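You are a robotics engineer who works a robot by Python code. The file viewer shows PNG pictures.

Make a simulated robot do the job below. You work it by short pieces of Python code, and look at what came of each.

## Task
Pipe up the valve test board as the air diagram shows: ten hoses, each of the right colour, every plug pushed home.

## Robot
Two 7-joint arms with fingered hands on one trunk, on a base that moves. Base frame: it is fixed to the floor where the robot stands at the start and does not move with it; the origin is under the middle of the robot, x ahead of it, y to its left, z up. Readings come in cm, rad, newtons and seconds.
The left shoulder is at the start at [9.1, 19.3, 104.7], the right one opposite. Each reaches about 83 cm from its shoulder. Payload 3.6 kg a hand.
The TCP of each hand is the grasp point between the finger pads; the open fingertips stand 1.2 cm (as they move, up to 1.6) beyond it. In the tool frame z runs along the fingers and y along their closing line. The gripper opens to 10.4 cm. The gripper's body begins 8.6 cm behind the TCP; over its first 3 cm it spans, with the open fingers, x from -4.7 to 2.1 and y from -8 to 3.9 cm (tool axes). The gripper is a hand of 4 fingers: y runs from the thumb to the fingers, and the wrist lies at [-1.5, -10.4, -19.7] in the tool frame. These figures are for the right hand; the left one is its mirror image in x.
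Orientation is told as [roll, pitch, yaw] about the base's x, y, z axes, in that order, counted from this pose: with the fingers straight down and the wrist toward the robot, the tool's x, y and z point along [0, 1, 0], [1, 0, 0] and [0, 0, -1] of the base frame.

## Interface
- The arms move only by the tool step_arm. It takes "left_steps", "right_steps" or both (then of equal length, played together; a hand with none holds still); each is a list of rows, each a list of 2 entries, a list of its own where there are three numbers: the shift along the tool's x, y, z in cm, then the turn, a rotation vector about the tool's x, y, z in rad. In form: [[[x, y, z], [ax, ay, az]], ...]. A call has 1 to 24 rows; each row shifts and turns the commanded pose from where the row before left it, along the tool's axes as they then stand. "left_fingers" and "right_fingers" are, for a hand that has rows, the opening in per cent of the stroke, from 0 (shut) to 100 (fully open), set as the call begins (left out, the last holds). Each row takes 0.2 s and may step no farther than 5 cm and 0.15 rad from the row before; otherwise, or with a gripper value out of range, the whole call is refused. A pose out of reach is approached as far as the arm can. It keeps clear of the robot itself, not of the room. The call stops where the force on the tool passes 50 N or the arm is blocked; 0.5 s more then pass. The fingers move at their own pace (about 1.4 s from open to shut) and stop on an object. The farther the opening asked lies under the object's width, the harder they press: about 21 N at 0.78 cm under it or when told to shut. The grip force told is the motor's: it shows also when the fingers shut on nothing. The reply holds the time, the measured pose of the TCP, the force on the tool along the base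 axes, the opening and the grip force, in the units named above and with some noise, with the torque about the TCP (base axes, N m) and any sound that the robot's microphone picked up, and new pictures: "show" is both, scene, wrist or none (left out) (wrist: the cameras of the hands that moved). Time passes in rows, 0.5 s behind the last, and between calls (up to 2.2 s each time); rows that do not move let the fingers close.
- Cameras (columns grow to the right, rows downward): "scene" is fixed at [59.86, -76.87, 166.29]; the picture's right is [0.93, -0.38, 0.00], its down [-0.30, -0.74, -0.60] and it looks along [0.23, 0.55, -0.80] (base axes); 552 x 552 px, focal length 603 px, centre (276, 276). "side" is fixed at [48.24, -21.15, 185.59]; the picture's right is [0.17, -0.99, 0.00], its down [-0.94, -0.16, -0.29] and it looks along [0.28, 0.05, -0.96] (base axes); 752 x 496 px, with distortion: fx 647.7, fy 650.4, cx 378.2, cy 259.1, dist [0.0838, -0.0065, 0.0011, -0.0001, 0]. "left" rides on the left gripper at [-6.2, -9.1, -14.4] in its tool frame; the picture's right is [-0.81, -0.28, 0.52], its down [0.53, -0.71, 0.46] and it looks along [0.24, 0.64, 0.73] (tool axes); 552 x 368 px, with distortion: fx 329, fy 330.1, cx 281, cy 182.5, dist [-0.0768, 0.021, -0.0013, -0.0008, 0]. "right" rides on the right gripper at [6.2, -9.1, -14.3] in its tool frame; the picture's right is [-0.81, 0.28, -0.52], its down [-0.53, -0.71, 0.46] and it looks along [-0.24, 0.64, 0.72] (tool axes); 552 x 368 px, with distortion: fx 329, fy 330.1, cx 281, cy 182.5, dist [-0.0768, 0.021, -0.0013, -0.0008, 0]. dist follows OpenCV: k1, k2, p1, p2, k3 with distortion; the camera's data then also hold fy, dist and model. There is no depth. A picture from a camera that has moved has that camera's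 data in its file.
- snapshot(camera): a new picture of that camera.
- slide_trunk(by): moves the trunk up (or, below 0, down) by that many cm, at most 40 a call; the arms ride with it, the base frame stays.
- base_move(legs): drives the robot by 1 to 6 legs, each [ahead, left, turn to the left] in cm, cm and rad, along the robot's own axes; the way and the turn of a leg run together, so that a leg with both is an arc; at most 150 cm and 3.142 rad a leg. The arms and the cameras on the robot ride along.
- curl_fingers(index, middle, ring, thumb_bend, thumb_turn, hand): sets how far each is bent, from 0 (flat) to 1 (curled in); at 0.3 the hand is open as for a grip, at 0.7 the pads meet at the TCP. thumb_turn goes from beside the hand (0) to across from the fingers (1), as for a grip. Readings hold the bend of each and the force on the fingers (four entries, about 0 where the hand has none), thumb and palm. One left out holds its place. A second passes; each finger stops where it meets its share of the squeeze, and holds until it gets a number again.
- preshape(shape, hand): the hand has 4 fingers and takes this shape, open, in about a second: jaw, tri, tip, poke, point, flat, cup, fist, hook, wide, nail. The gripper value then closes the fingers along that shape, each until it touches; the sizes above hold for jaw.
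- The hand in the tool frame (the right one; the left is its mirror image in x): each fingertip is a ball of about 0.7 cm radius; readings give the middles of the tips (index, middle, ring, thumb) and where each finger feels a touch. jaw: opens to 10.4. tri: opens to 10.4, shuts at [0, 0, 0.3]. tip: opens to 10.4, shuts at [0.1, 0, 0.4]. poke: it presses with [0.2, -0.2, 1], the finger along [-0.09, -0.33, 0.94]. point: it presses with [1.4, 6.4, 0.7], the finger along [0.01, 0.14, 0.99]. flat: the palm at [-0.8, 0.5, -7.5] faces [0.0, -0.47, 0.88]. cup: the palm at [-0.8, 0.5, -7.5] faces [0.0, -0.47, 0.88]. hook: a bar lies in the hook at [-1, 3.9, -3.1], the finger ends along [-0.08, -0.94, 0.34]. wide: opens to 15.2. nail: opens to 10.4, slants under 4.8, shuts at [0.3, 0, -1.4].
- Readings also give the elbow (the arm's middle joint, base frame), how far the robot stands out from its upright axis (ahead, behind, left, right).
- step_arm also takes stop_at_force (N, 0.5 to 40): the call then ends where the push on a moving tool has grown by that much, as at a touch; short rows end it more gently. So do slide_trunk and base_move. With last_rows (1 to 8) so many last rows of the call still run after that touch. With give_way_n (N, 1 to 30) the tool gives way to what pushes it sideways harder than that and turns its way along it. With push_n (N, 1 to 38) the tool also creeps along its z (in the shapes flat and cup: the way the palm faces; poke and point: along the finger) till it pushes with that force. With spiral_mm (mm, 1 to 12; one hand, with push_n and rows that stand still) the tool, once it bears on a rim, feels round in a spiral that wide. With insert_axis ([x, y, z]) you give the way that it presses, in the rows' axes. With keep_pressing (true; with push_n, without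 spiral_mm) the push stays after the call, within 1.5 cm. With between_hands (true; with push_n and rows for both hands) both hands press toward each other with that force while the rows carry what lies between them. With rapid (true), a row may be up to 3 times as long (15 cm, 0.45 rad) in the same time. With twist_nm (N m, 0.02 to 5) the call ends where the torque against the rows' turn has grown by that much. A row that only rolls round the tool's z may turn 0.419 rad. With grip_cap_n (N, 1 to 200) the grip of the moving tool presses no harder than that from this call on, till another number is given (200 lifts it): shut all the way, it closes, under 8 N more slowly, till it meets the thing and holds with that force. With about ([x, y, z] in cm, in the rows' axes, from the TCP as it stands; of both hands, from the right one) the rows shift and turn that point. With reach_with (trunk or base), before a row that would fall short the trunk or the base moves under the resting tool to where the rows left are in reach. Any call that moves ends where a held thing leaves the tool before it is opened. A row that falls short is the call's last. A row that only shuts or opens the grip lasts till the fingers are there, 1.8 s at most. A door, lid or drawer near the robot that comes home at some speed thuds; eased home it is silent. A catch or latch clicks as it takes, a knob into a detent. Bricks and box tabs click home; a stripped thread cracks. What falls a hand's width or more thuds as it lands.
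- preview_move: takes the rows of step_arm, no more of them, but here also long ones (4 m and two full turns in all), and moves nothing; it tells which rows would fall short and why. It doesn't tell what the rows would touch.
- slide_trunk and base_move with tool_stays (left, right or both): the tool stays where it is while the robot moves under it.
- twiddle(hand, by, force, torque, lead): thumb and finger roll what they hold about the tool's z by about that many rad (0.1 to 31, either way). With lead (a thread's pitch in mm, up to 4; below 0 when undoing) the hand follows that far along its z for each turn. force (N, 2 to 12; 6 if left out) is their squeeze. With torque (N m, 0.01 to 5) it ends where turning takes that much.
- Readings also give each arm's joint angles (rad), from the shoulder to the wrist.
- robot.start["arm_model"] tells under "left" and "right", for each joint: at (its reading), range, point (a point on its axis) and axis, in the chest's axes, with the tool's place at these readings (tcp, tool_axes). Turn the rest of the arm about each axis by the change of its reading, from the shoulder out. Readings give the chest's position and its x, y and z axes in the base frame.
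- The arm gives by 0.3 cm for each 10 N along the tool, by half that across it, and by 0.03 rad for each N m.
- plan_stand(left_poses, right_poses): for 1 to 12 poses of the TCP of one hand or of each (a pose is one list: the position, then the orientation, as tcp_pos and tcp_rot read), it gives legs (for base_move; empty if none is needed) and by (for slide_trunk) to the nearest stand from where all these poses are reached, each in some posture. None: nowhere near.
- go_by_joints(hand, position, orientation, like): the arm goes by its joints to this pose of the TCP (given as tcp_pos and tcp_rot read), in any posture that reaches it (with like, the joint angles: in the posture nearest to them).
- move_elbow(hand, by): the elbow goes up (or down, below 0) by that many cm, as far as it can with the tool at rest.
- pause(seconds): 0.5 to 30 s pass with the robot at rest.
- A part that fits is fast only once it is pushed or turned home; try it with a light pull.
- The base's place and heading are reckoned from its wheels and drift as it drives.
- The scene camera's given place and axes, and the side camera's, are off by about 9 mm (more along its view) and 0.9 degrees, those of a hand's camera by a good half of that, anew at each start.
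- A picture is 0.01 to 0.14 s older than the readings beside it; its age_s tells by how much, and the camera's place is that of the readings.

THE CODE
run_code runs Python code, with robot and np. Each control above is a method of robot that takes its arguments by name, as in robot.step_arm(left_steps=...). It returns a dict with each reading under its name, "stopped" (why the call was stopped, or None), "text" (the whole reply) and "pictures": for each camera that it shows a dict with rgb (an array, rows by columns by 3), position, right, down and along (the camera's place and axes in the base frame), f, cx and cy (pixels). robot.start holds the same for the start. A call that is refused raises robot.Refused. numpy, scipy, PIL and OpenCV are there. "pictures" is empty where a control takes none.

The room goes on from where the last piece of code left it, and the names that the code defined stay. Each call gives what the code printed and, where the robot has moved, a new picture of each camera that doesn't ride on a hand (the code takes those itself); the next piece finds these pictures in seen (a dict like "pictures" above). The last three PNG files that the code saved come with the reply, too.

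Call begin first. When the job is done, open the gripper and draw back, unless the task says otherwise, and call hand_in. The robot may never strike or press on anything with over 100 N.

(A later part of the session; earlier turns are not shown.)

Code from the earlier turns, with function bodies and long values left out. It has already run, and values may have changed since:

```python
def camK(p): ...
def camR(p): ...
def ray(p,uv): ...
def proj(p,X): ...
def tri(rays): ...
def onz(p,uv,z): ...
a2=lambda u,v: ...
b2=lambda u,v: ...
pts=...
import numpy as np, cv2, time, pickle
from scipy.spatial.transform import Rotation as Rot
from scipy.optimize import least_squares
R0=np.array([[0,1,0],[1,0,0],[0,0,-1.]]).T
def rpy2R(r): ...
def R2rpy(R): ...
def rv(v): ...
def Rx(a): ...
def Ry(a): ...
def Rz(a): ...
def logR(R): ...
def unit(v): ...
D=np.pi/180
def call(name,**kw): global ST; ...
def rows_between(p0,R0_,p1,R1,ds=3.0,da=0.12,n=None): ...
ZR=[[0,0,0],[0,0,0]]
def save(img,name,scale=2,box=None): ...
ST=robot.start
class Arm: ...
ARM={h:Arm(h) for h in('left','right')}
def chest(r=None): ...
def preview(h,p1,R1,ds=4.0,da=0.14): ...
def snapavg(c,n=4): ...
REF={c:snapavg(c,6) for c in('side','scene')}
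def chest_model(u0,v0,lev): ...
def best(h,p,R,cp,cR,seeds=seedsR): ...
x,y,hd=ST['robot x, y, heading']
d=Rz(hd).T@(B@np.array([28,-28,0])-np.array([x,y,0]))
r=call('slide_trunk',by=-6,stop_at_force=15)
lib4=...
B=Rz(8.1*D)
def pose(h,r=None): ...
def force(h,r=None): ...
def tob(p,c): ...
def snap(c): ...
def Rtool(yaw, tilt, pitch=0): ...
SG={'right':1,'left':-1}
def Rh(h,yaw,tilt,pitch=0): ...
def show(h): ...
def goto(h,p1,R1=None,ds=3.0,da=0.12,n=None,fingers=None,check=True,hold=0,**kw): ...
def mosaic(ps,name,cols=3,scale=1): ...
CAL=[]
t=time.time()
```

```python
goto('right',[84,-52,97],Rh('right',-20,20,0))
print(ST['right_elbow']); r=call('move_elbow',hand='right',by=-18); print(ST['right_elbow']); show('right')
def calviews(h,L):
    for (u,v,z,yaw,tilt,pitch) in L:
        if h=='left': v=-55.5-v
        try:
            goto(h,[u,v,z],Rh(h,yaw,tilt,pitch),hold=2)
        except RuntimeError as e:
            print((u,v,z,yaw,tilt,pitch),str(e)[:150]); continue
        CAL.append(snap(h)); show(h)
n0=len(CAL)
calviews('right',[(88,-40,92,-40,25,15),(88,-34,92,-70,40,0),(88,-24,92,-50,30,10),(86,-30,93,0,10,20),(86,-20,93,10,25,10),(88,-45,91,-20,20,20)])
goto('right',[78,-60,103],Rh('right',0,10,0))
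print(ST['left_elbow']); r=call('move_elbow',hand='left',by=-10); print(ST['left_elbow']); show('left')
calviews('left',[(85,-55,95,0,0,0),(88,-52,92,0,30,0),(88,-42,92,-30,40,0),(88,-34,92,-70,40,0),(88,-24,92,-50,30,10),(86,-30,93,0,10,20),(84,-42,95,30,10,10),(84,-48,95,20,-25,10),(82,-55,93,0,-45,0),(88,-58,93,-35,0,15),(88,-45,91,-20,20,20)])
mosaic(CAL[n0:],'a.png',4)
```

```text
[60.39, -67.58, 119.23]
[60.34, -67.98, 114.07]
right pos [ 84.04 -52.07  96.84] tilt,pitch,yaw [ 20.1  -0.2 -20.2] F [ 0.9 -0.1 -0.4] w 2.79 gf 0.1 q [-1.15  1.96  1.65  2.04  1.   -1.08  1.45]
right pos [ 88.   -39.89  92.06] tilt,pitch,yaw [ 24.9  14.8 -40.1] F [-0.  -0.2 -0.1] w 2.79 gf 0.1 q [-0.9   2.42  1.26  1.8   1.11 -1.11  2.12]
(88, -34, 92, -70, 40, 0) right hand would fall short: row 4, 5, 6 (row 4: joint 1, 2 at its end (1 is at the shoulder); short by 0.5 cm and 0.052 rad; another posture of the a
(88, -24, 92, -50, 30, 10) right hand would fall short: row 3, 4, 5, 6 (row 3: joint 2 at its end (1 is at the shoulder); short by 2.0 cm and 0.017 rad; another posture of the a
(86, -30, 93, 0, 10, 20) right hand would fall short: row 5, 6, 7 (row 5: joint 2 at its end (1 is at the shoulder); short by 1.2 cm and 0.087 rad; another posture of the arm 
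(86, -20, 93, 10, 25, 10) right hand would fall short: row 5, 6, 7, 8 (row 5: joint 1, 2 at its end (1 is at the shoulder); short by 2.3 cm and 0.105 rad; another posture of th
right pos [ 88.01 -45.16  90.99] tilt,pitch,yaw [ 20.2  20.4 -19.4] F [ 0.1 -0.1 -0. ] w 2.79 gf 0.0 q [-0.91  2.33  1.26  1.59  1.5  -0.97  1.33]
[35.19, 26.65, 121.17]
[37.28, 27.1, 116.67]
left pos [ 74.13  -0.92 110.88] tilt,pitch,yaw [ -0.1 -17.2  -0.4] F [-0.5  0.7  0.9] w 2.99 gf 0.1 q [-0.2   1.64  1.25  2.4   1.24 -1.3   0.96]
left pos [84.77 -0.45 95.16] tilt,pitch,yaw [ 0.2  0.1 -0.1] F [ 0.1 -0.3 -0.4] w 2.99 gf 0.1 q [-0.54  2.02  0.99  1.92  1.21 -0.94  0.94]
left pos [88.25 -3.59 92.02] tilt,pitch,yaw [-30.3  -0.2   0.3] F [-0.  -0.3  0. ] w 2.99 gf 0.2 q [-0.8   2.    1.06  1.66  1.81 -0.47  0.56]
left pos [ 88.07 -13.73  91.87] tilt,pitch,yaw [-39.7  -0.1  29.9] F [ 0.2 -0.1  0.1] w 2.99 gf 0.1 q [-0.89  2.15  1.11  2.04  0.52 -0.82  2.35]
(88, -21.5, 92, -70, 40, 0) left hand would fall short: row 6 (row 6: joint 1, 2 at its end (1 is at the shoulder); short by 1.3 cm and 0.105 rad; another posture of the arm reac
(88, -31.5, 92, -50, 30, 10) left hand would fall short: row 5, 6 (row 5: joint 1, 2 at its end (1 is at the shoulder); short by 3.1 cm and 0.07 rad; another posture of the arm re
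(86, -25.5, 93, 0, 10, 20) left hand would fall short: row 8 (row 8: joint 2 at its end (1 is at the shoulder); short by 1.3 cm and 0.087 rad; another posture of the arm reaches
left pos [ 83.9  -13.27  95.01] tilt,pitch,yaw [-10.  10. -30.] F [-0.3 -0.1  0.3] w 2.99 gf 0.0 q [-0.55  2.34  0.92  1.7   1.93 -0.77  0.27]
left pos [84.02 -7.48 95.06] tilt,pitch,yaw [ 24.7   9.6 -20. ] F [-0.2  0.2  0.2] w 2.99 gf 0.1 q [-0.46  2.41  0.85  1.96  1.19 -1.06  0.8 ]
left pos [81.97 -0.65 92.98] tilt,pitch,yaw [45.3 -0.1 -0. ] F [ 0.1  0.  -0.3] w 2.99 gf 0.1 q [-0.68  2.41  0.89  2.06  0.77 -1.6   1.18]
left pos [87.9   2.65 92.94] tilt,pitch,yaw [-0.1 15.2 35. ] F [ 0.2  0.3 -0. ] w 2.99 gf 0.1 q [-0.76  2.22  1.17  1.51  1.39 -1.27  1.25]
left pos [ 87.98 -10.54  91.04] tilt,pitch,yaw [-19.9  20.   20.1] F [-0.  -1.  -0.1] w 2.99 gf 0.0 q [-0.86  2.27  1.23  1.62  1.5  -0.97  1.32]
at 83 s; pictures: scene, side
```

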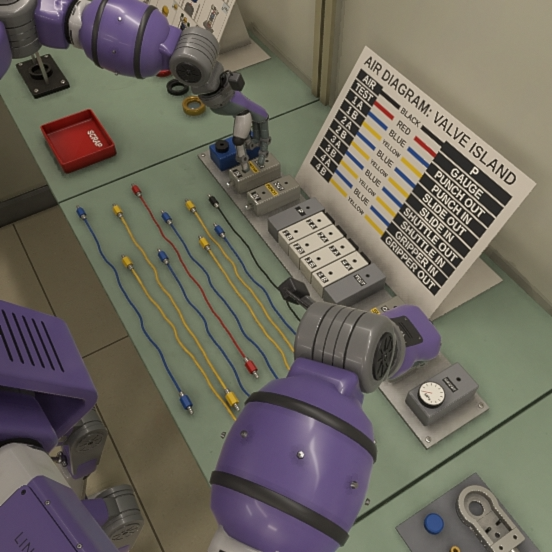

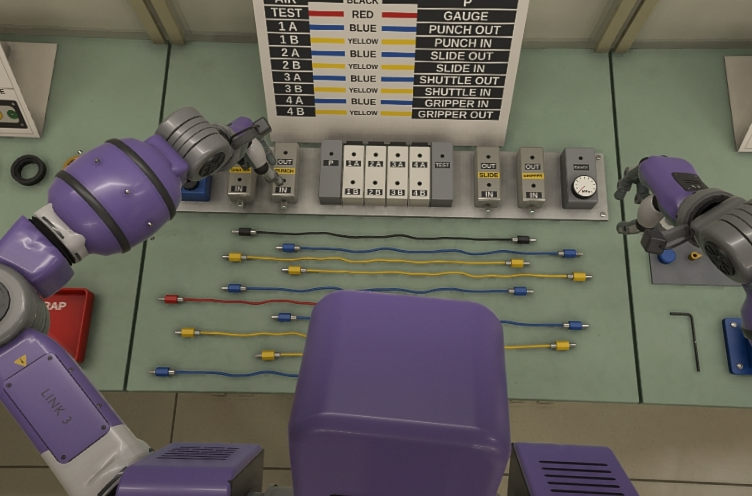

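```python
lib5=r'''
def bchest():
    cp,cR=chest(); return B.T@cp,B.T@cR
def sols(h,p,R,N=40,marg=0.1,seed=0):
    cp,cR=bchest();A=ARM[h];g=np.random.default_rng(seed);out=[]
    for i in range(N):
        q0=np.array([g.uniform(0.3,2.6),g.uniform(0,1.4),g.uniform(-2,1.5),g.uniform(1,2),g.uniform(-2.5,2.5),g.uniform(-1.5,1.5),g.uniform(-2.5,2.5)])
        q,e,a=A.ik(cR.T@(np.array(p)-cp),cR.T@R,q0,marg=marg,it=40)
        if e<0.1 and a<0.01:
            P=A.fk(q,True)[2]; out.append((q,cp+cR@P[3]))
    return out
def jgo(h,p,R,like=None):
    kw=dict(hand=h,position=(B@np.array(p,float)).tolist(),orientation=R2rpy(B@R).tolist())
    if like is not None: kw['like']=[float(x) for x in like]
    return call('go_by_joints',**kw)
'''
open('lib5.py','w').write(lib5); exec(lib5)
print(bchest())
for nm,p,R in [('pick far',(79,-58,77),Rh('right',0,-50)),('pick near',(57,-41,77),Rh('right',0,-50)),('P y0',(95,-18,82),Rh('right',0,40)),('P y-45',(95,-18,82),Rh('right',-45,40)),('2A -80',(95,-26,82),Rh('right',-80,40)),('SL -80',(95,-46,82),Rh('right',-80,40)),('GA -45',(95,-62,82),Rh('right',-45,40))]:
    print(nm); o=[s for s in sols('right',p,R,40) if s[0][1]<1.57 and s[0][5]<0]
    o.sort(key=lambda s:s[1][2])
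    for q,e in o[::max(1,len(o)//5)]: print('  ',q.round(2),e.round(0))
```

```text
(array([ 34.553, -28.543, 115.15 ]), array([[ 0.865,  0.011,  0.502],
       [-0.009,  1.   , -0.005],
       [-0.502, -0.   ,  0.865]]))
pick far
   [ 0.58 -0.09 -0.07  1.88 -0.83 -1.2  -0.28] [ 41. -45.  83.]
   [ 0.58 -0.24  0.05  1.88 -0.89 -1.08 -0.39] [ 41. -41.  84.]
   [ 0.58 -0.3   0.1   1.88 -0.91 -1.03 -0.44] [ 41. -39.  84.]
   [ 0.75  0.43 -0.55  1.88 -0.52 -1.57  0.19] [ 45. -60.  86.]
   [ 1.03  0.68 -0.99  1.88 -0.24 -1.71  0.53] [ 50. -66.  92.]
   [ 1.6   0.78 -1.73  1.88  0.14 -1.74  1.  ] [ 57. -68. 102.]
pick near
   [ 0.31  0.15 -1.01  2.18 -1.22 -1.91  0.24] [ 31. -50.  83.]
   [ 0.11  0.   -0.85  2.18 -1.35 -1.66  0.16] [ 25. -46.  85.]
   [ 0.03 -0.07 -0.78  2.18 -1.4  -1.54  0.14] [ 23. -43.  86.]
   [-0.15 -0.28 -0.65  2.18 -1.53 -1.25  0.11] [ 20. -37.  90.]
   [-0.16 -0.3  -0.64  2.18 -1.54 -1.23  0.11] [ 19. -37.  90.]
   [-0.17 -0.3  -0.63  2.18 -1.54 -1.22  0.11] [ 19. -37.  90.]
   [-0.17 -0.3  -0.63  2.18 -1.54 -1.22  0.11] [ 19. -37.  90.]
P y0
   [ 1.21 -0.18 -0.31  1.11  0.41 -0.95  0.53] [ 58. -42.  92.]
   [ 1.18 -0.29 -0.12  1.11  0.29 -1.    0.39] [ 57. -39.  92.]
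   [ 1.18 -0.3  -0.1   1.11  0.28 -1.    0.37] [ 57. -38.  92.]
   [ 1.38  0.08 -0.84  1.11  0.68 -0.78  0.9 ] [ 61. -48.  95.]
   [ 1.48  0.16 -1.08  1.11  0.78 -0.69  1.06] [ 62. -50.  97.]
   [ 1.7   0.22 -1.49  1.11  0.91 -0.51  1.34] [ 65. -52. 102.]
   [ 2.15  0.04 -2.41  1.11  0.22 -0.12  2.9 ] [ 67. -47. 114.]
P y-45
   [ 1.13 -0.3  -0.57  1.18 -0.51 -1.15  1.72] [ 55. -37.  91.]
   [ 1.13 -0.3  -0.57  1.18 -0.51 -1.15  1.72] [ 55. -37.  91.]
   [ 1.13 -0.3  -0.57  1.18 -0.51 -1.15  1.72] [ 55. -37.  91.]
   [ 1.13 -0.3  -0.57  1.18 -0.51 -1.15  1.72] [ 55. -37.  91.]
   [ 1.25 -0.16 -0.83  1.18 -0.3  -1.23  1.92] [ 58. -41.  93.]
   [ 1.34 -0.09 -1.01  1.18 -0.16 -1.26  2.05] [ 60. -43.  94.]
2A -80
   [ 1.27 -0.3  -0.69  0.98 -0.62 -1.56  2.3 ] [ 58. -37.  94.]
   [ 1.27 -0.3  -0.69  0.98 -0.62 -1.56  2.3 ] [ 58. -37.  94.]
   [ 1.27 -0.3  -0.7   0.98 -0.62 -1.56  2.3 ] [ 58. -37.  94.]
   [ 1.27 -0.3  -0.7   0.98 -0.62 -1.56  2.3 ] [ 58. -37.  94.]
   [ 1.28 -0.29 -0.71  0.98 -0.61 -1.57  2.31] [ 58. -37.  94.]
SL -80
   [ 0.99 -0.11 -0.2   1.49 -0.7  -1.35  1.78] [ 52. -44.  88.]
   [ 0.97 -0.27 -0.02  1.49 -0.84 -1.23  1.66] [ 52. -40.  88.]
   [ 0.97 -0.28 -0.    1.49 -0.85 -1.22  1.65] [ 52. -39.  88.]
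   [ 0.97 -0.3   0.02  1.49 -0.86 -1.21  1.64] [ 52. -39.  88.]
   [ 1.15  0.24 -0.66  1.49 -0.31 -1.56  2.15] [ 56. -54.  91.]
GA -45
   [ 1.    0.13  0.37  1.47  0.25 -1.09  0.59] [ 52. -53.  88.]
   [ 0.94  0.37  0.09  1.47  0.38 -1.01  0.88] [ 50. -60.  89.]
   [ 1.2  -0.17  0.82  1.47  0.02 -1.15  0.15] [ 57. -45.  91.]
   [ 1.    0.73 -0.37  1.47  0.52 -0.84  1.31] [ 49. -68.  94.]
   [ 1.43  1.02 -1.19  1.47  0.55 -0.62  1.87] [ 51. -73. 103.]
at 83 s; pictures: none, as the robot has not moved
```

```python
goto('left',[80,2,112],Rh('left',-20,10,-15))
goto('right',[80,-58,112],Rh('right',-20,10,-15))
o=[s for s in sols('right',(80,-58,112),Rh('right',-20,10,-15),60) if s[0][1]<1.57 and s[0][5]<0]
o.sort(key=lambda s:s[1][2])
for q,e in o[::max(1,len(o)//8)]: print('  ',q.round(2),e.round(0))
show('right');show('left')
```

```text
[ 1.49  0.91 -0.23  2.19  0.82 -1.9   0.91] [ 54. -72. 105.]
   [ 1.5   0.93 -0.26  2.19  0.84 -1.88  0.93] [ 53. -73. 106.]
   [ 1.53  1.   -0.32  2.19  0.88 -1.82  0.98] [ 52. -74. 107.]
   [ 1.63  1.11 -0.48  2.19  0.96 -1.72  1.06] [ 50. -75. 110.]
   [ 1.64  1.12 -0.5   2.19  0.96 -1.71  1.07] [ 50. -75. 110.]
   [ 1.71  1.17 -0.6   2.19  0.99 -1.66  1.1 ] [ 49. -76. 111.]
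   [ 1.99  1.27 -0.94  2.19  1.06 -1.53  1.18] [ 47. -77. 115.]
   [ 2.84  1.31 -1.9   2.19  1.15 -1.31  1.29] [ 44. -77. 121.]
   [ 2.86  1.3  -1.93  2.19  1.15 -1.3   1.29] [ 44. -77. 121.]
right pos [ 79.99 -58.02 112.17] tilt,pitch,yaw [ 10.6 -15.  -20.2] F [-0.6 -0.9 -0.6] w 2.79 gf 0.1 q [-0.34  1.83  1.29  2.19  1.15 -1.32  1.29]
left pos [ 80.03   2.01 112.03] tilt,pitch,yaw [-10.1 -15.2  20. ] F [ 0.3 -0.8 -0.3] w 2.99 gf 0.1 q [-0.29  1.77  1.25  2.19  1.15 -1.32  1.24]
at 86 s; pictures: scene, side
```

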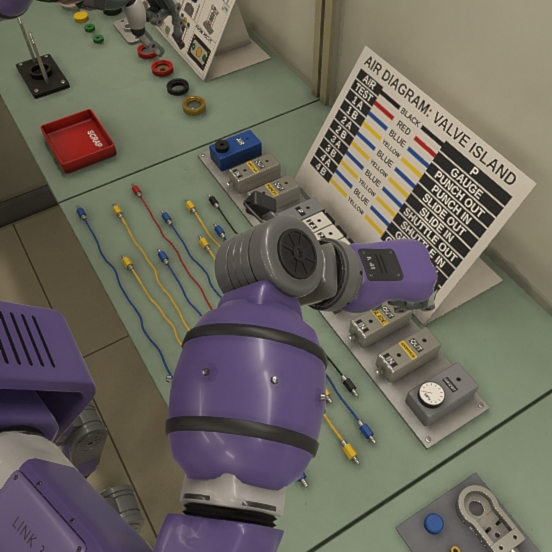

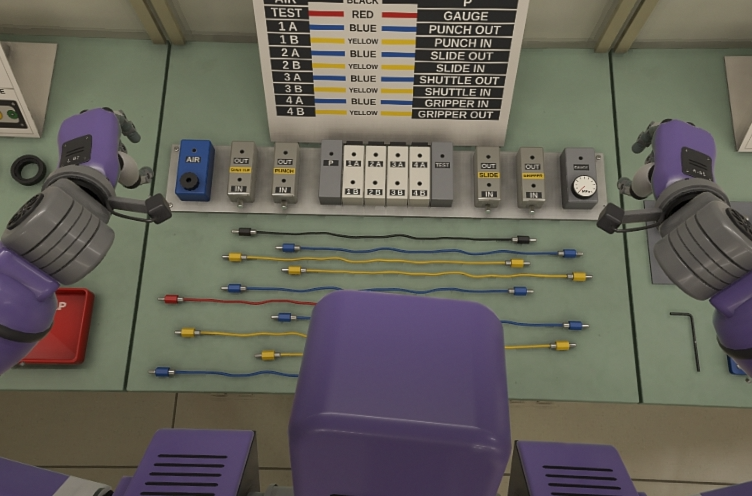

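```python
QH=[1.6,1.05,-0.42,2.19,0.92,-1.76,1.02]
jgo('right',(80,-58,112),Rh('right',-20,10,-15),QH); show('right')
jgo('left',(80,2,112),Rh('left',-20,10,-15),QH); show('left')
n0=len(CAL)
calviews('right',[(86,-48,96,-20,20,0),(88,-34,92,-70,40,0),(88,-24,92,-50,30,10),(86,-30,93,0,10,20),(86,-20,93,10,25,10)])
goto('right',[80,-56,100],Rh('right',-10,10,0))
calviews('left',[(86,-48,96,-20,20,0),(88,-34,92,-70,40,0),(88,-24,92,-50,30,10),(86,-30,93,0,10,20),(86,-20,93,10,25,10)])
goto('left',[80,0,100],Rh('left',-10,10,0))
pickle.dump(CAL,open('cal.pkl','wb'))
mosaic(CAL[n0:],'a.png',3)
```

```text
right pos [ 79.95 -57.93 111.88] tilt,pitch,yaw [ 10.3 -15.1 -20.2] F [-0.4  0.3 -0.6] w 2.79 gf 0.0 q [ 1.66  1.15 -0.55  2.2   0.97 -1.67  1.09]
left pos [ 80.13   1.95 112.17] tilt,pitch,yaw [-10.  -15.1  20.1] F [-0.2 -0.8 -0.3] w 2.99 gf 0.0 q [-0.13  1.8   1.14  2.17  1.2  -1.32  1.24]
right pos [ 85.96 -47.96  96.03] tilt,pitch,yaw [ 19.8   0.2 -20. ] F [ 0.8 -0.  -0.2] w 2.79 gf 0.1 q [ 1.55  0.92 -0.83  1.99  0.86 -1.44  1.3 ]
right pos [ 88.06 -34.09  92.06] tilt,pitch,yaw [ 39.9  -0.2 -69.9] F [ 0.2 -0.  -0.3] w 2.79 gf 0.1 q [ 1.44  0.28 -1.07  1.85  0.   -1.98  2.32]
right pos [ 87.93 -23.97  91.88] tilt,pitch,yaw [ 30.2  10.1 -49.9] F [ 0.   0.7 -0.2] w 2.79 gf 0.0 q [ 1.56  0.14 -1.04  1.66  0.35 -1.81  2.1 ]
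right pos [ 85.99 -30.08  93.12] tilt,pitch,yaw [10.2 20.1 -0.1] F [ 0.  -0.1 -0.1] w 2.79 gf 0.0 q [ 1.76  0.33 -1.04  1.47  1.02 -1.64  1.02]
right pos [ 86.21 -19.83  92.94] tilt,pitch,yaw [24.8 10.  10. ] F [-0.2  0.3  0.6] w 2.79 gf 0.1 q [ 1.66  0.24 -1.02  1.51  0.94 -1.35  1.04]
  goto right off by 0.33 cm 0.006 rad
  goto left off by 0.40 cm 0.004 rad
left pos [85.99 -7.36 95.63] tilt,pitch,yaw [-19.8   0.2  20. ] F [ 0.6 -0.5 -0.6] w 2.99 gf 0.0 q [-0.59  2.09  0.99  2.    1.05 -0.89  1.66]
(88, -21.5, 92, -70, 40, 0) left hand would fall short: row 7, 8 (row 7: joint 1, 2 at its end (1 is at the shoulder); short by 0.4 cm and 0.017 rad; another posture of the arm r
(88, -31.5, 92, -50, 30, 10) left hand would fall short: row 7, 8, 9 (row 7: joint 2 at its end (1 is at the shoulder); short by 1.8 cm and 0.035 rad; another posture of the arm r
(86, -25.5, 93, 0, 10, 20) left hand would fall short: row 7 (row 7: joint 2 at its end (1 is at the shoulder); short by 2.3 cm and 0.07 rad; another posture of the arm reaches 
(86, -35.5, 93, 10, 25, 10) left hand would fall short: row 9, 10 (row 9: joint 2 at its end (1 is at the shoulder); short by 2.9 cm and 0.052 rad; another posture of the arm rea
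  goto left off by 0.30 cm 0.009 rad
at 110 s; pictures: scene, side, a.png
```

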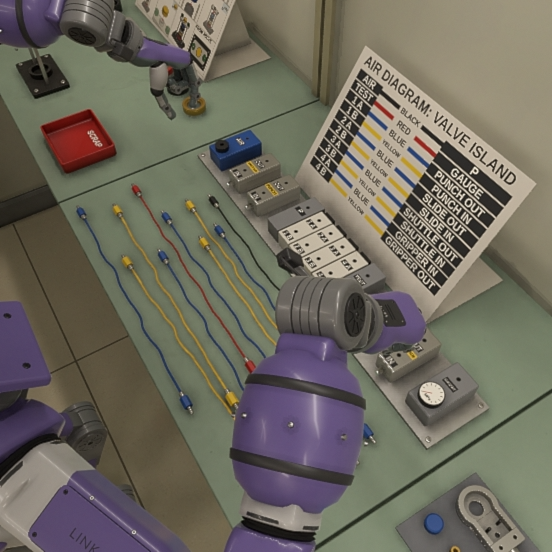

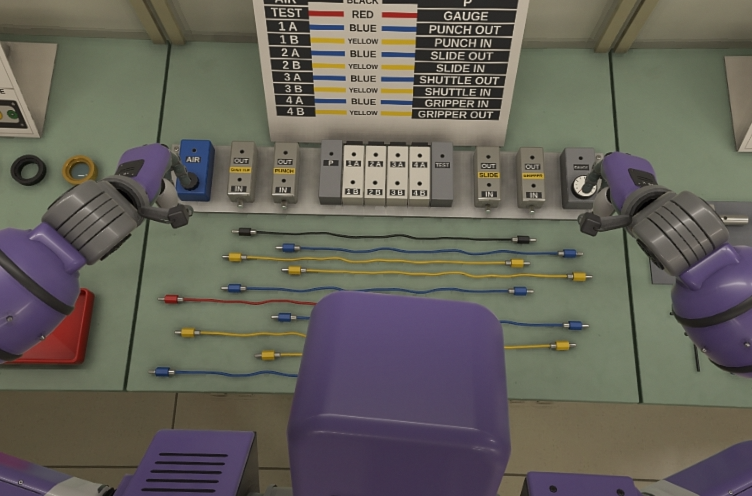

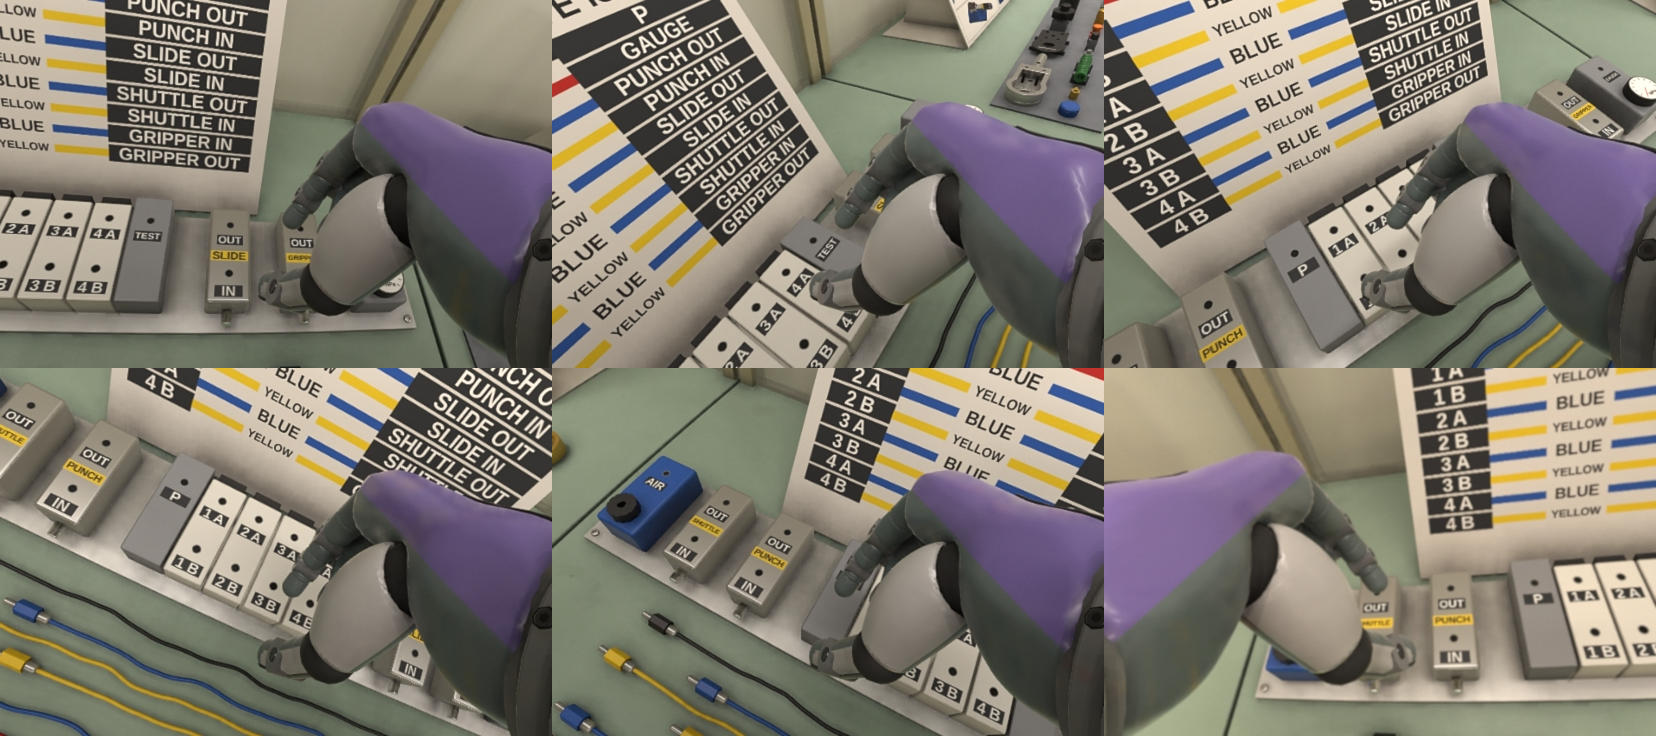

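```python
goto('left',[84,0,108],Rh('left',-10,20,-15))
o=[s for s in sols('left',(84,0,108),Rh('left',-10,20,-15),40) if s[0][1]<1.57 and s[0][5]<0]
o.sort(key=lambda s:s[1][2])
for q,e in o[::max(1,len(o)//8)]: print('  ',q.round(2),e.round(0))
q=min(o,key=lambda s:abs(s[0][1]-0.9))[0]
r=jgo('left',(84,0,108),Rh('left',-10,20,-15),q); show('left'); print(r['text'][:300])
```

```text
[ 1.27  0.44  0.25  2.06  0.64 -1.9   0.38] [58.  4. 96.]
   [ 1.22  0.74  0.07  2.06  0.86 -1.68  0.62] [54. 12. 98.]
   [ 1.22  0.95 -0.07  2.06  0.98 -1.5   0.76] [ 51.  16. 102.]
   [ 1.31  1.18 -0.31  2.06  1.09 -1.29  0.88] [ 48.  19. 107.]
   [ 1.31  1.18 -0.31  2.06  1.09 -1.29  0.89] [ 48.  19. 107.]
   [ 1.32  1.19 -0.32  2.06  1.1  -1.28  0.89] [ 48.  19. 107.]
   [ 1.39  1.25 -0.45  2.06  1.12 -1.21  0.93] [ 47.  20. 109.]
   [ 1.51  1.31 -0.61  2.06  1.15 -1.14  0.96] [ 46.  20. 111.]
   [ 1.81  1.38 -0.96  2.06  1.18 -1.05  1.  ] [ 45.  21. 113.]
   [ 1.88  1.39 -1.04  2.06  1.19 -1.04  1.01] [ 45.  21. 114.]
   [ 2.66  1.4  -1.9   2.06  1.23 -0.9   1.07] [ 44.  21. 118.]
   [ 2.85  1.39 -2.11  2.06  1.24 -0.87  1.09] [ 44.  21. 119.]
left pos [ 84.07  -0.16 107.98] tilt,pitch,yaw [-19.9 -15.   10.2] F [ 0.1  0.1 -0.6] w 2.99 gf 0.0 q [ 1.34  1.21 -0.37  2.06  1.1  -1.25  0.91]
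t: 114.3
left_tcp_pos: [83.25, 11.69, 107.98]
left_tcp_rot: [-0.348, -0.262, 0.319]
left_force: [0.1, 0.1, -0.6]
left_moment: [0.0, 0.01, -0.01]
left_grip_width: 2.99
left_grasp_force: 0.0
left_shape: tip
left_bend: [0.58, 0.93, 0.95, 0.59, 1.0]
left_finger forces: [0.0, 0.0, 0.1, 0.0, 0.0, 0.1]
lef
at 114 s; pictures: scene, side
```

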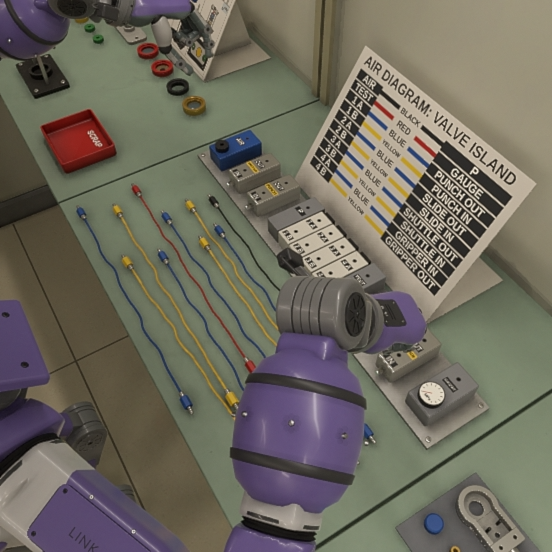

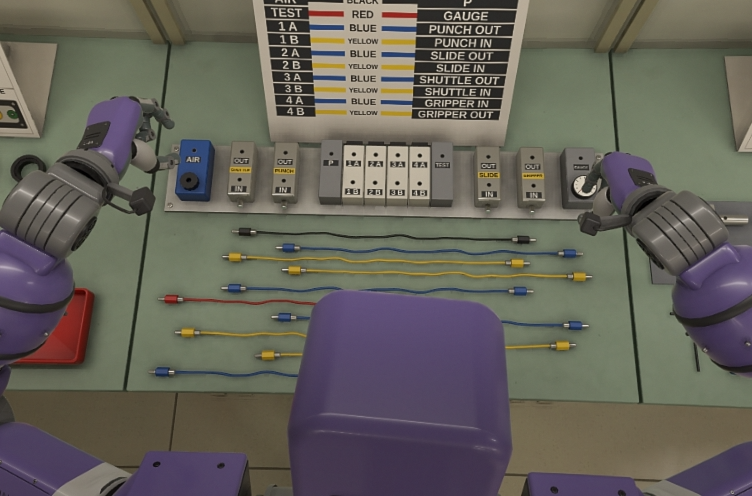

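```python
calviews('left',[(86,-48,96,-20,20,0),(88,-34,92,-70,40,0),(88,-24,92,-50,30,10),(86,-30,93,0,10,20),(86,-20,93,10,25,10)])
goto('left',[80,0,100],Rh('left',-10,10,0))
pickle.dump(CAL,open('cal.pkl','wb'))
PN=['AIR','SHo','SHi','PUo','PUi','P','1A','1B','2A','2B','3A','3B','4A','4B','TEST','SLo','SLi','GRo','GRi','GA']
PORT={}
for k in PN:
    a,b=pts[k]; X,e=tri([ray(REF['side'],a2(*a)),ray(REF['scene'],b2(*b))]); PORT[k]=X
PORT['SHo']=np.array([95.05,-2.1,80.0])
def mark(p,uvs,scale=1,col=(255,0,255),r=2):
    im=cv2.resize(p['rgb'] if isinstance(p,dict) else p,None,fx=scale,fy=scale,interpolation=cv2.INTER_CUBIC)
    for uv in uvs:
        if np.all(np.abs(uv)<3000): cv2.circle(im,(int((uv[0]+.5)*scale),int((uv[1]+.5)*scale)),r,col,-1)
    return im
mosaic([mark(p,proj(p,[PORT[k] for k in PN])) for p in [CAL[i] for i in (0,2,6,8,11,12,15,19,22)]],'a.png',3)
```

```text
left pos [85.96 -7.31 95.99] tilt,pitch,yaw [-20.1   0.   19.8] F [ 0.4 -0.3 -0.5] w 2.99 gf 0.1 q [ 1.36  0.92 -0.63  2.    0.82 -1.46  1.2 ]
left pos [ 87.91 -21.52  92.04] tilt,pitch,yaw [-39.7   0.1  70. ] F [-0.4 -0.2 -0.1] w 2.99 gf 0.1 q [ 1.33  0.29 -0.93  1.9  -0.1  -1.98  2.2 ]
left pos [ 88.   -31.57  91.96] tilt,pitch,yaw [-30.3   9.8  50.1] F [ 0.1 -0.7 -0.4] w 2.99 gf 0.0 q [ 1.46  0.16 -0.92  1.72  0.24 -1.85  2.  ]
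left pos [ 85.95 -25.46  92.96] tilt,pitch,yaw [-10.3  20.1  -0.1] F [-0.1 -0.5 -0.1] w 2.99 gf 0.0 q [ 1.68  0.36 -0.91  1.51  0.95 -1.71  0.96]
left pos [ 85.99 -35.51  92.96] tilt,pitch,yaw [-24.8  10.2  -9.9] F [ 0.2 -1.   0.2] w 2.99 gf 0.1 q [ 1.58  0.26 -0.89  1.56  0.88 -1.43  0.99]
at 126 s; pictures: scene, side, a.png
```

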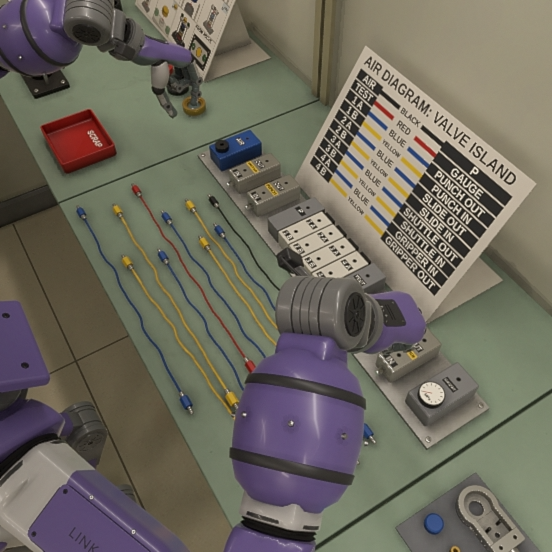

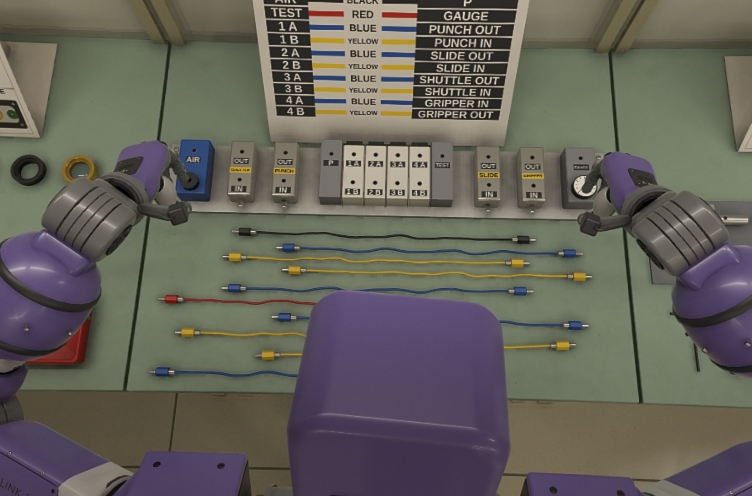

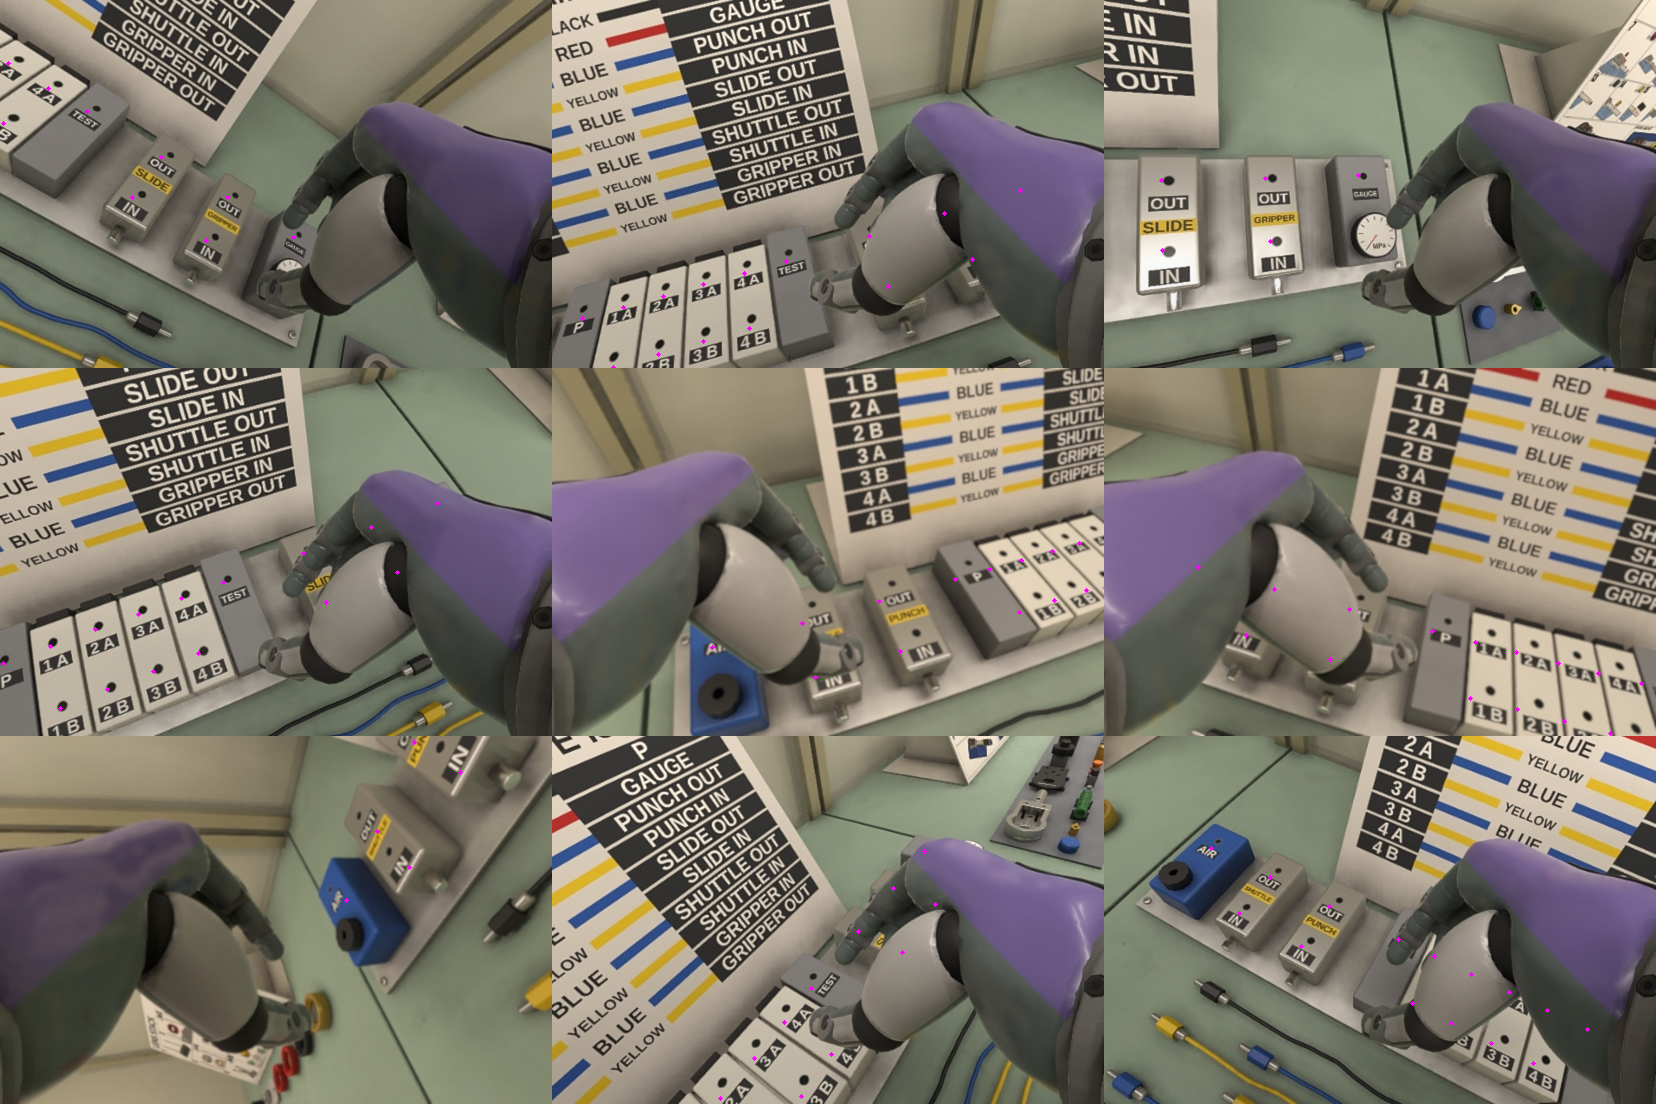

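```python
lib6=r'''
from scipy import ndimage as ndi
CORR={c:np.zeros(6) for c in('left','right','side','scene')}
def corr(p,x=None):
    x=CORR[p['cam']] if x is None else x
    R=camR(p); q=dict(p)
    q['position']=np.array(p['position'])+R.T@x[:3]
    R2=rv(x[3:])@R; q['right'],q['down'],q['along']=R2
    return q
def fproj(p,X):
    X=np.asarray(X,float).reshape(-1,3)
    Xc=(X-p['position'])@np.array([p['right'],p['down'],p['along']]).T
    z=np.maximum(Xc[:,2],1e-3);x=Xc[:,0]/z;y=Xc[:,1]/z
    k1,k2,p1,p2,k3=p.get('dist',np.zeros(5)); r2=np.minimum(x*x+y*y,2.5); f=1+k1*r2+k2*r2*r2
    xd=x*f+2*p1*x*y+p2*(r2+2*x*x); yd=y*f+p1*(r2+2*y*y)+2*p2*x*y
    return np.c_[p['f']*xd+p['cx'],p.get('fy',p['f'])*yd+p['cy']]
def warp(p,c,half,res=0.05,e1=(0,-1,0),e2=(-1,0,0),img=None):
    hx,hy=(half,half) if np.isscalar(half) else half
    nx=int(round(hx/res));ny=int(round(hy/res))
    gx,gy=np.meshgrid(np.arange(-nx,nx+1)*res,np.arange(-ny,ny+1)*res)
    X=np.array(c)+gx[...,None]*np.array(e1)+gy[...,None]*np.array(e2)
    uv=fproj(p,X).reshape(*gx.shape,2).astype(np.float32)
    return cv2.remap(p['rgb'] if img is None else img,uv[...,0],uv[...,1],cv2.INTER_CUBIC,borderValue=0),X,uv
def findhole(p,c,search=1.8,rad=0.31,mask=None):
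    res=0.05; im,X,uv=warp(p,c,search+0.75,res)
    g=im.astype(np.float32).max(2)
    n=15;yy,xx=np.mgrid[-n:n+1,-n:n+1]*res; rr=np.hypot(xx,yy)
    T=(1/(1+np.exp(-(rr-rad)/0.05))).astype(np.float32); M=(rr<0.72).astype(np.float32)
    Tz=(T-(T*M).sum()/M.sum())*M; Tz/=np.linalg.norm(Tz)
    num=cv2.matchTemplate(g,Tz,cv2.TM_CCORR); s1=cv2.matchTemplate(g,M,cv2.TM_CCORR); s2=cv2.matchTemplate(g*g,M,cv2.TM_CCORR)
    S=num/np.sqrt(np.maximum(s2-s1*s1/M.sum(),0)+M.sum()*4)
    j,i=np.unravel_index(np.argmax(S),S.shape)
    if min(i,j)==0 or i==S.shape[1]-1 or j==S.shape[0]-1: return None
    dx=0.5*(S[j,i-1]-S[j,i+1])/(S[j,i-1]-2*S[j,i]+S[j,i+1]); dy=0.5*(S[j-1,i]-S[j+1,i])/(S[j-1,i]-2*S[j,i]+S[j+1,i])
    P=X[j+n,i+n]+dx*res*np.array([0,-1,0])+dy*res*np.array([-1,0,0])
    w=fproj(p,P)[0]; H,W=p['rgb'].shape[:2]
    if not(7<w[0]<W-8 and 7<w[1]<H-8): return None
    if mask is not None and mask[int(w[1]),int(w[0])]: return None
    return w,float(S[j,i]),P
'''
open('lib6.py','w').write(lib6); exec(lib6)
HM={}
pr=np.array([(552,368),(552,150),(470,120),(385,98),(355,112),(305,165),(278,218),(290,236),(312,226),(303,256),(262,262),(254,290),(270,312),(330,320),(410,270),(440,320),(505,368)],np.int32)
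m=np.zeros((368,552),np.uint8);cv2.fillPoly(m,[pr],1);HM['right']=cv2.dilate(m,np.ones((7,7),np.uint8))
pl=np.array([(0,368),(0,110),(160,80),(195,88),(255,160),(287,215),(275,228),(255,222),(255,256),(300,262),(316,285),(300,312),(235,322),(140,255),(110,320),(40,368)],np.int32)
m=np.zeros((368,552),np.uint8);cv2.fillPoly(m,[pl],1);HM['left']=cv2.dilate(m,np.ones((7,7),np.uint8))
IM=CAL+[REF['side'],REF['scene']]
def detect(search,thr):
    obs=[]
    for i,p in enumerate(IM):
        q=corr(p)
        for k in PN:
            r=findhole(q,PORT[k],search,mask=HM.get(p['cam']))
            if r and r[1]>thr: obs.append((i,k,r[0],r[1]))
    return obs
cams=['left','right','side','scene']
def BA(obs,fs=1.0):
    x0=np.r_[np.concatenate([CORR[c] for c in cams]),np.concatenate([PORT[k] for k in PN])]
    byim={}
    for o in obs: byim.setdefault(o[0],[]).append(o)
    def f(x):
        P=x[24:].reshape(-1,3);out=[]
        for i,os in byim.items():
            p=IM[i];j=cams.index(p['cam']);q=corr(p,x[6*j:6*j+6])
            out.append((fproj(q,P[[PN.index(o[1]) for o in os]])-np.array([o[2] for o in os])).ravel())
        out.append(x[:24]/np.tile([2,2,2,.03,.03,.03],4))
        return np.concatenate(out)
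    s=least_squares(f,x0,loss='soft_l1',f_scale=fs,x_scale=np.r_[np.tile([1,1,1,.02,.02,.02],4),np.ones(60)])
    for j,c in enumerate(cams): CORR[c]=s.x[6*j:6*j+6]
    for j,k in enumerate(PN): PORT[k]=s.x[24+3*j:27+3*j]
    res={}
    for i,os in byim.items():
        res[i]=fproj(corr(IM[i]),[PORT[o[1]] for o in os])-np.array([o[2] for o in os])
    return res
obs=detect(2.0,0.85); print(len(obs)); res=BA(obs)
obs=detect(0.7,0.82); print(len(obs)); res=BA(obs,0.7)
for i,r in res.items(): print(i,IM[i]['cam'],len(r),r.mean(0).round(2),r.std(0).round(2))
for c in cams: print(c,CORR[c])
for k in PN: print(k,PORT[k])
```

```text
244
235
0 right 8 [-0.07 -0.94] [0.24 0.18]
1 right 11 [0.47 0.21] [0.36 0.31]
2 right 10 [-0.3  -0.54] [0.07 0.29]
3 right 13 [0.59 0.39] [0.2  0.14]
4 right 7 [-0.5  -0.08] [0.42 0.14]
5 right 5 [ 0.04 -0.78] [0.1  0.19]
6 right 5 [0.46 0.36] [0.18 0.25]
7 right 2 [ 0.16 -0.29] [0.02 0.01]
8 right 9 [ 0.06 -1.25] [0.22 0.26]
9 right 10 [-0.7   2.36] [0.26 0.32]
10 left 4 [-0.07 -0.8 ] [0.15 0.35]
11 left 6 [ 4.94 -0.38] [9.62 2.53]
12 left 5 [-0.45 -0.79] [0.12 0.12]
13 left 10 [-0.26 -0.61] [0.2  0.57]
14 left 7 [-0.33 -0.46] [0.25 0.42]
15 left 1 [ 0.31 -0.77] [0. 0.]
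16 left 5 [-1.63  0.35] [0.63 0.14]
17 left 7 [ 1.76 -2.34] [0.22 0.32]
18 right 8 [ 0.24 -0.16] [0.08 0.13]
19 right 5 [0.47 1.09] [0.47 0.36]
20 right 9 [0.29 0.77] [0.6  0.34]
21 right 10 [-0.45 -0.49] [0.29 0.24]
22 right 6 [-0.65  0.34] [0.14 0.2 ]
23 left 4 [-0.35  1.7 ] [0.29 0.31]
24 left 3 [-1.06  0.02] [0.33 0.28]
25 left 5 [0.12 0.33] [0.22 0.3 ]
26 left 4 [1.45 2.62] [0.31 0.14]
27 left 10 [0.02 0.8 ] [0.56 0.29]
28 left 6 [0.13 0.08] [0.34 0.31]
29 side 20 [0. 0.] [0.12 0.16]
30 scene 20 [0. 0.] [0.2  0.14]
left [-0.069  0.504  0.3   -0.011  0.    -0.   ]
right [-0.404 -0.34  -0.867  0.004 -0.008 -0.004]
side [ 0.258 -0.167  0.916 -0.003 -0.001 -0.005]
scene [-0.005 -0.269  0.157 -0.009 -0.005 -0.013]
AIR [95.083  4.911 82.489]
SHo [95.089 -3.224 82.407]
SHi [89.856 -3.191 82.334]
PUo [ 95.009 -10.777  82.543]
PUi [ 89.803 -10.764  82.51 ]
P [ 94.984 -18.645  82.495]
1A [ 94.962 -22.548  82.492]
1B [ 89.717 -22.558  82.517]
2A [ 94.978 -26.354  82.525]
2B [ 89.743 -26.345  82.506]
3A [ 94.984 -30.16   82.541]
3B [ 89.759 -30.174  82.601]
4A [ 94.982 -33.972  82.581]
4B [ 89.77  -33.968  82.552]
TEST [ 95.074 -37.855  82.396]
SLo [ 94.95  -45.772  82.659]
SLi [ 89.738 -45.781  82.676]
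GRo [ 94.881 -53.217  82.746]
GRi [ 89.715 -53.233  82.718]
GA [ 94.86  -61.365  82.771]
at 126 s; pictures: none, as the robot has not moved
```

```python
def portres(p,names=None,search=0.7,thr=0.82):
    q=corr(p);out={}
    for k in names or PN:
        r=findhole(q,PORT[k],search,mask=HM.get(p['cam']))
        if r and r[1]>thr: out[k]=(r[0]-fproj(q,PORT[k])[0],r[2]-PORT[k])
    return out
def rep(p):
    o=portres(p); print(len(o),np.mean([v[0] for v in o.values()],0).round(2),np.mean([v[1] for v in o.values()],0).round(3),p['position'],p['along'],p['age_s'],ST['chest position'])
P0=np.array([88,-45,91.]);Rr=Rh('right',-20,20,20)
goto('right',P0,Rr,hold=2)
for i in range(3): rep(snap('right'))
call('pause',seconds=2); rep(snap('right'))
for d,w in [((0,-5,2),(0,0,0)),((0,5,2),(0,0,0)),((-4,0,4),(0,0,0)),((0,0,1),(0.2,0,0)),((0,0,1),(-0.2,0,0)),((0,0,1),(0,0.2,0)),((0,0,1),(0,-0.2,0))]:
    goto('right',P0+d,Rr@rv(w)); goto('right',P0,Rr,hold=2); rep(snap('right'))
```

```text
9 [-0.09 -1.11] [0.097 0.021 0.   ] [ 85.308 -42.959 109.03 ] [ 0.329 -0.096 -0.94 ] 0.113 [38.14, -23.34, 115.16]
9 [-0.09 -1.11] [0.097 0.02  0.   ] [ 85.308 -42.959 109.03 ] [ 0.329 -0.096 -0.94 ] 0.113 [38.14, -23.34, 115.16]
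9 [-0.09 -1.11] [0.097 0.02  0.   ] [ 85.308 -42.959 109.03 ] [ 0.329 -0.096 -0.94 ] 0.113 [38.14, -23.34, 115.16]
9 [-0.55 -1.28] [0.111 0.061 0.   ] [ 85.3   -42.947 109.02 ] [ 0.33  -0.096 -0.939] 0.115 [38.16, -23.32, 115.16]
10 [1.78 0.64] [-0.053 -0.152  0.   ] [ 85.185 -43.113 108.75 ] [ 0.327 -0.101 -0.94 ] 0.1 [38.21, -23.43, 115.05]
  goto right off by 0.35 cm 0.010 rad
10 [0.21 0.5 ] [-0.043 -0.02   0.   ] [ 85.252 -42.93  108.6  ] [ 0.331 -0.098 -0.939] 0.118 [38.34, -23.4, 115.14]
10 [-0.76 -0.25] [0.019 0.068 0.   ] [ 85.367 -42.826 108.65 ] [ 0.321 -0.1   -0.942] 0.102 [38.35, -23.39, 115.14]
9 [-0.44  0.59] [-0.052  0.032  0.   ] [ 85.226 -42.967 108.75 ] [ 0.325 -0.104 -0.94 ] 0.104 [38.36, -23.39, 115.13]
10 [ 0.03 -0.28] [0.024 0.003 0.   ] [ 85.198 -43.024 108.94 ] [ 0.328 -0.103 -0.939] 0.105 [38.36, -23.39, 115.09]
10 [0.3  0.45] [-0.039 -0.029  0.   ] [ 85.195 -43.044 108.72 ] [ 0.33  -0.096 -0.939] 0.123 [38.35, -23.41, 115.09]
10 [ 0.91 -0.04] [ 0.004 -0.074  0.   ] [ 85.237 -43.029 108.83 ] [ 0.328 -0.098 -0.94 ] 0.108 [38.35, -23.39, 115.09]
at 143 s; pictures: scene, side
```

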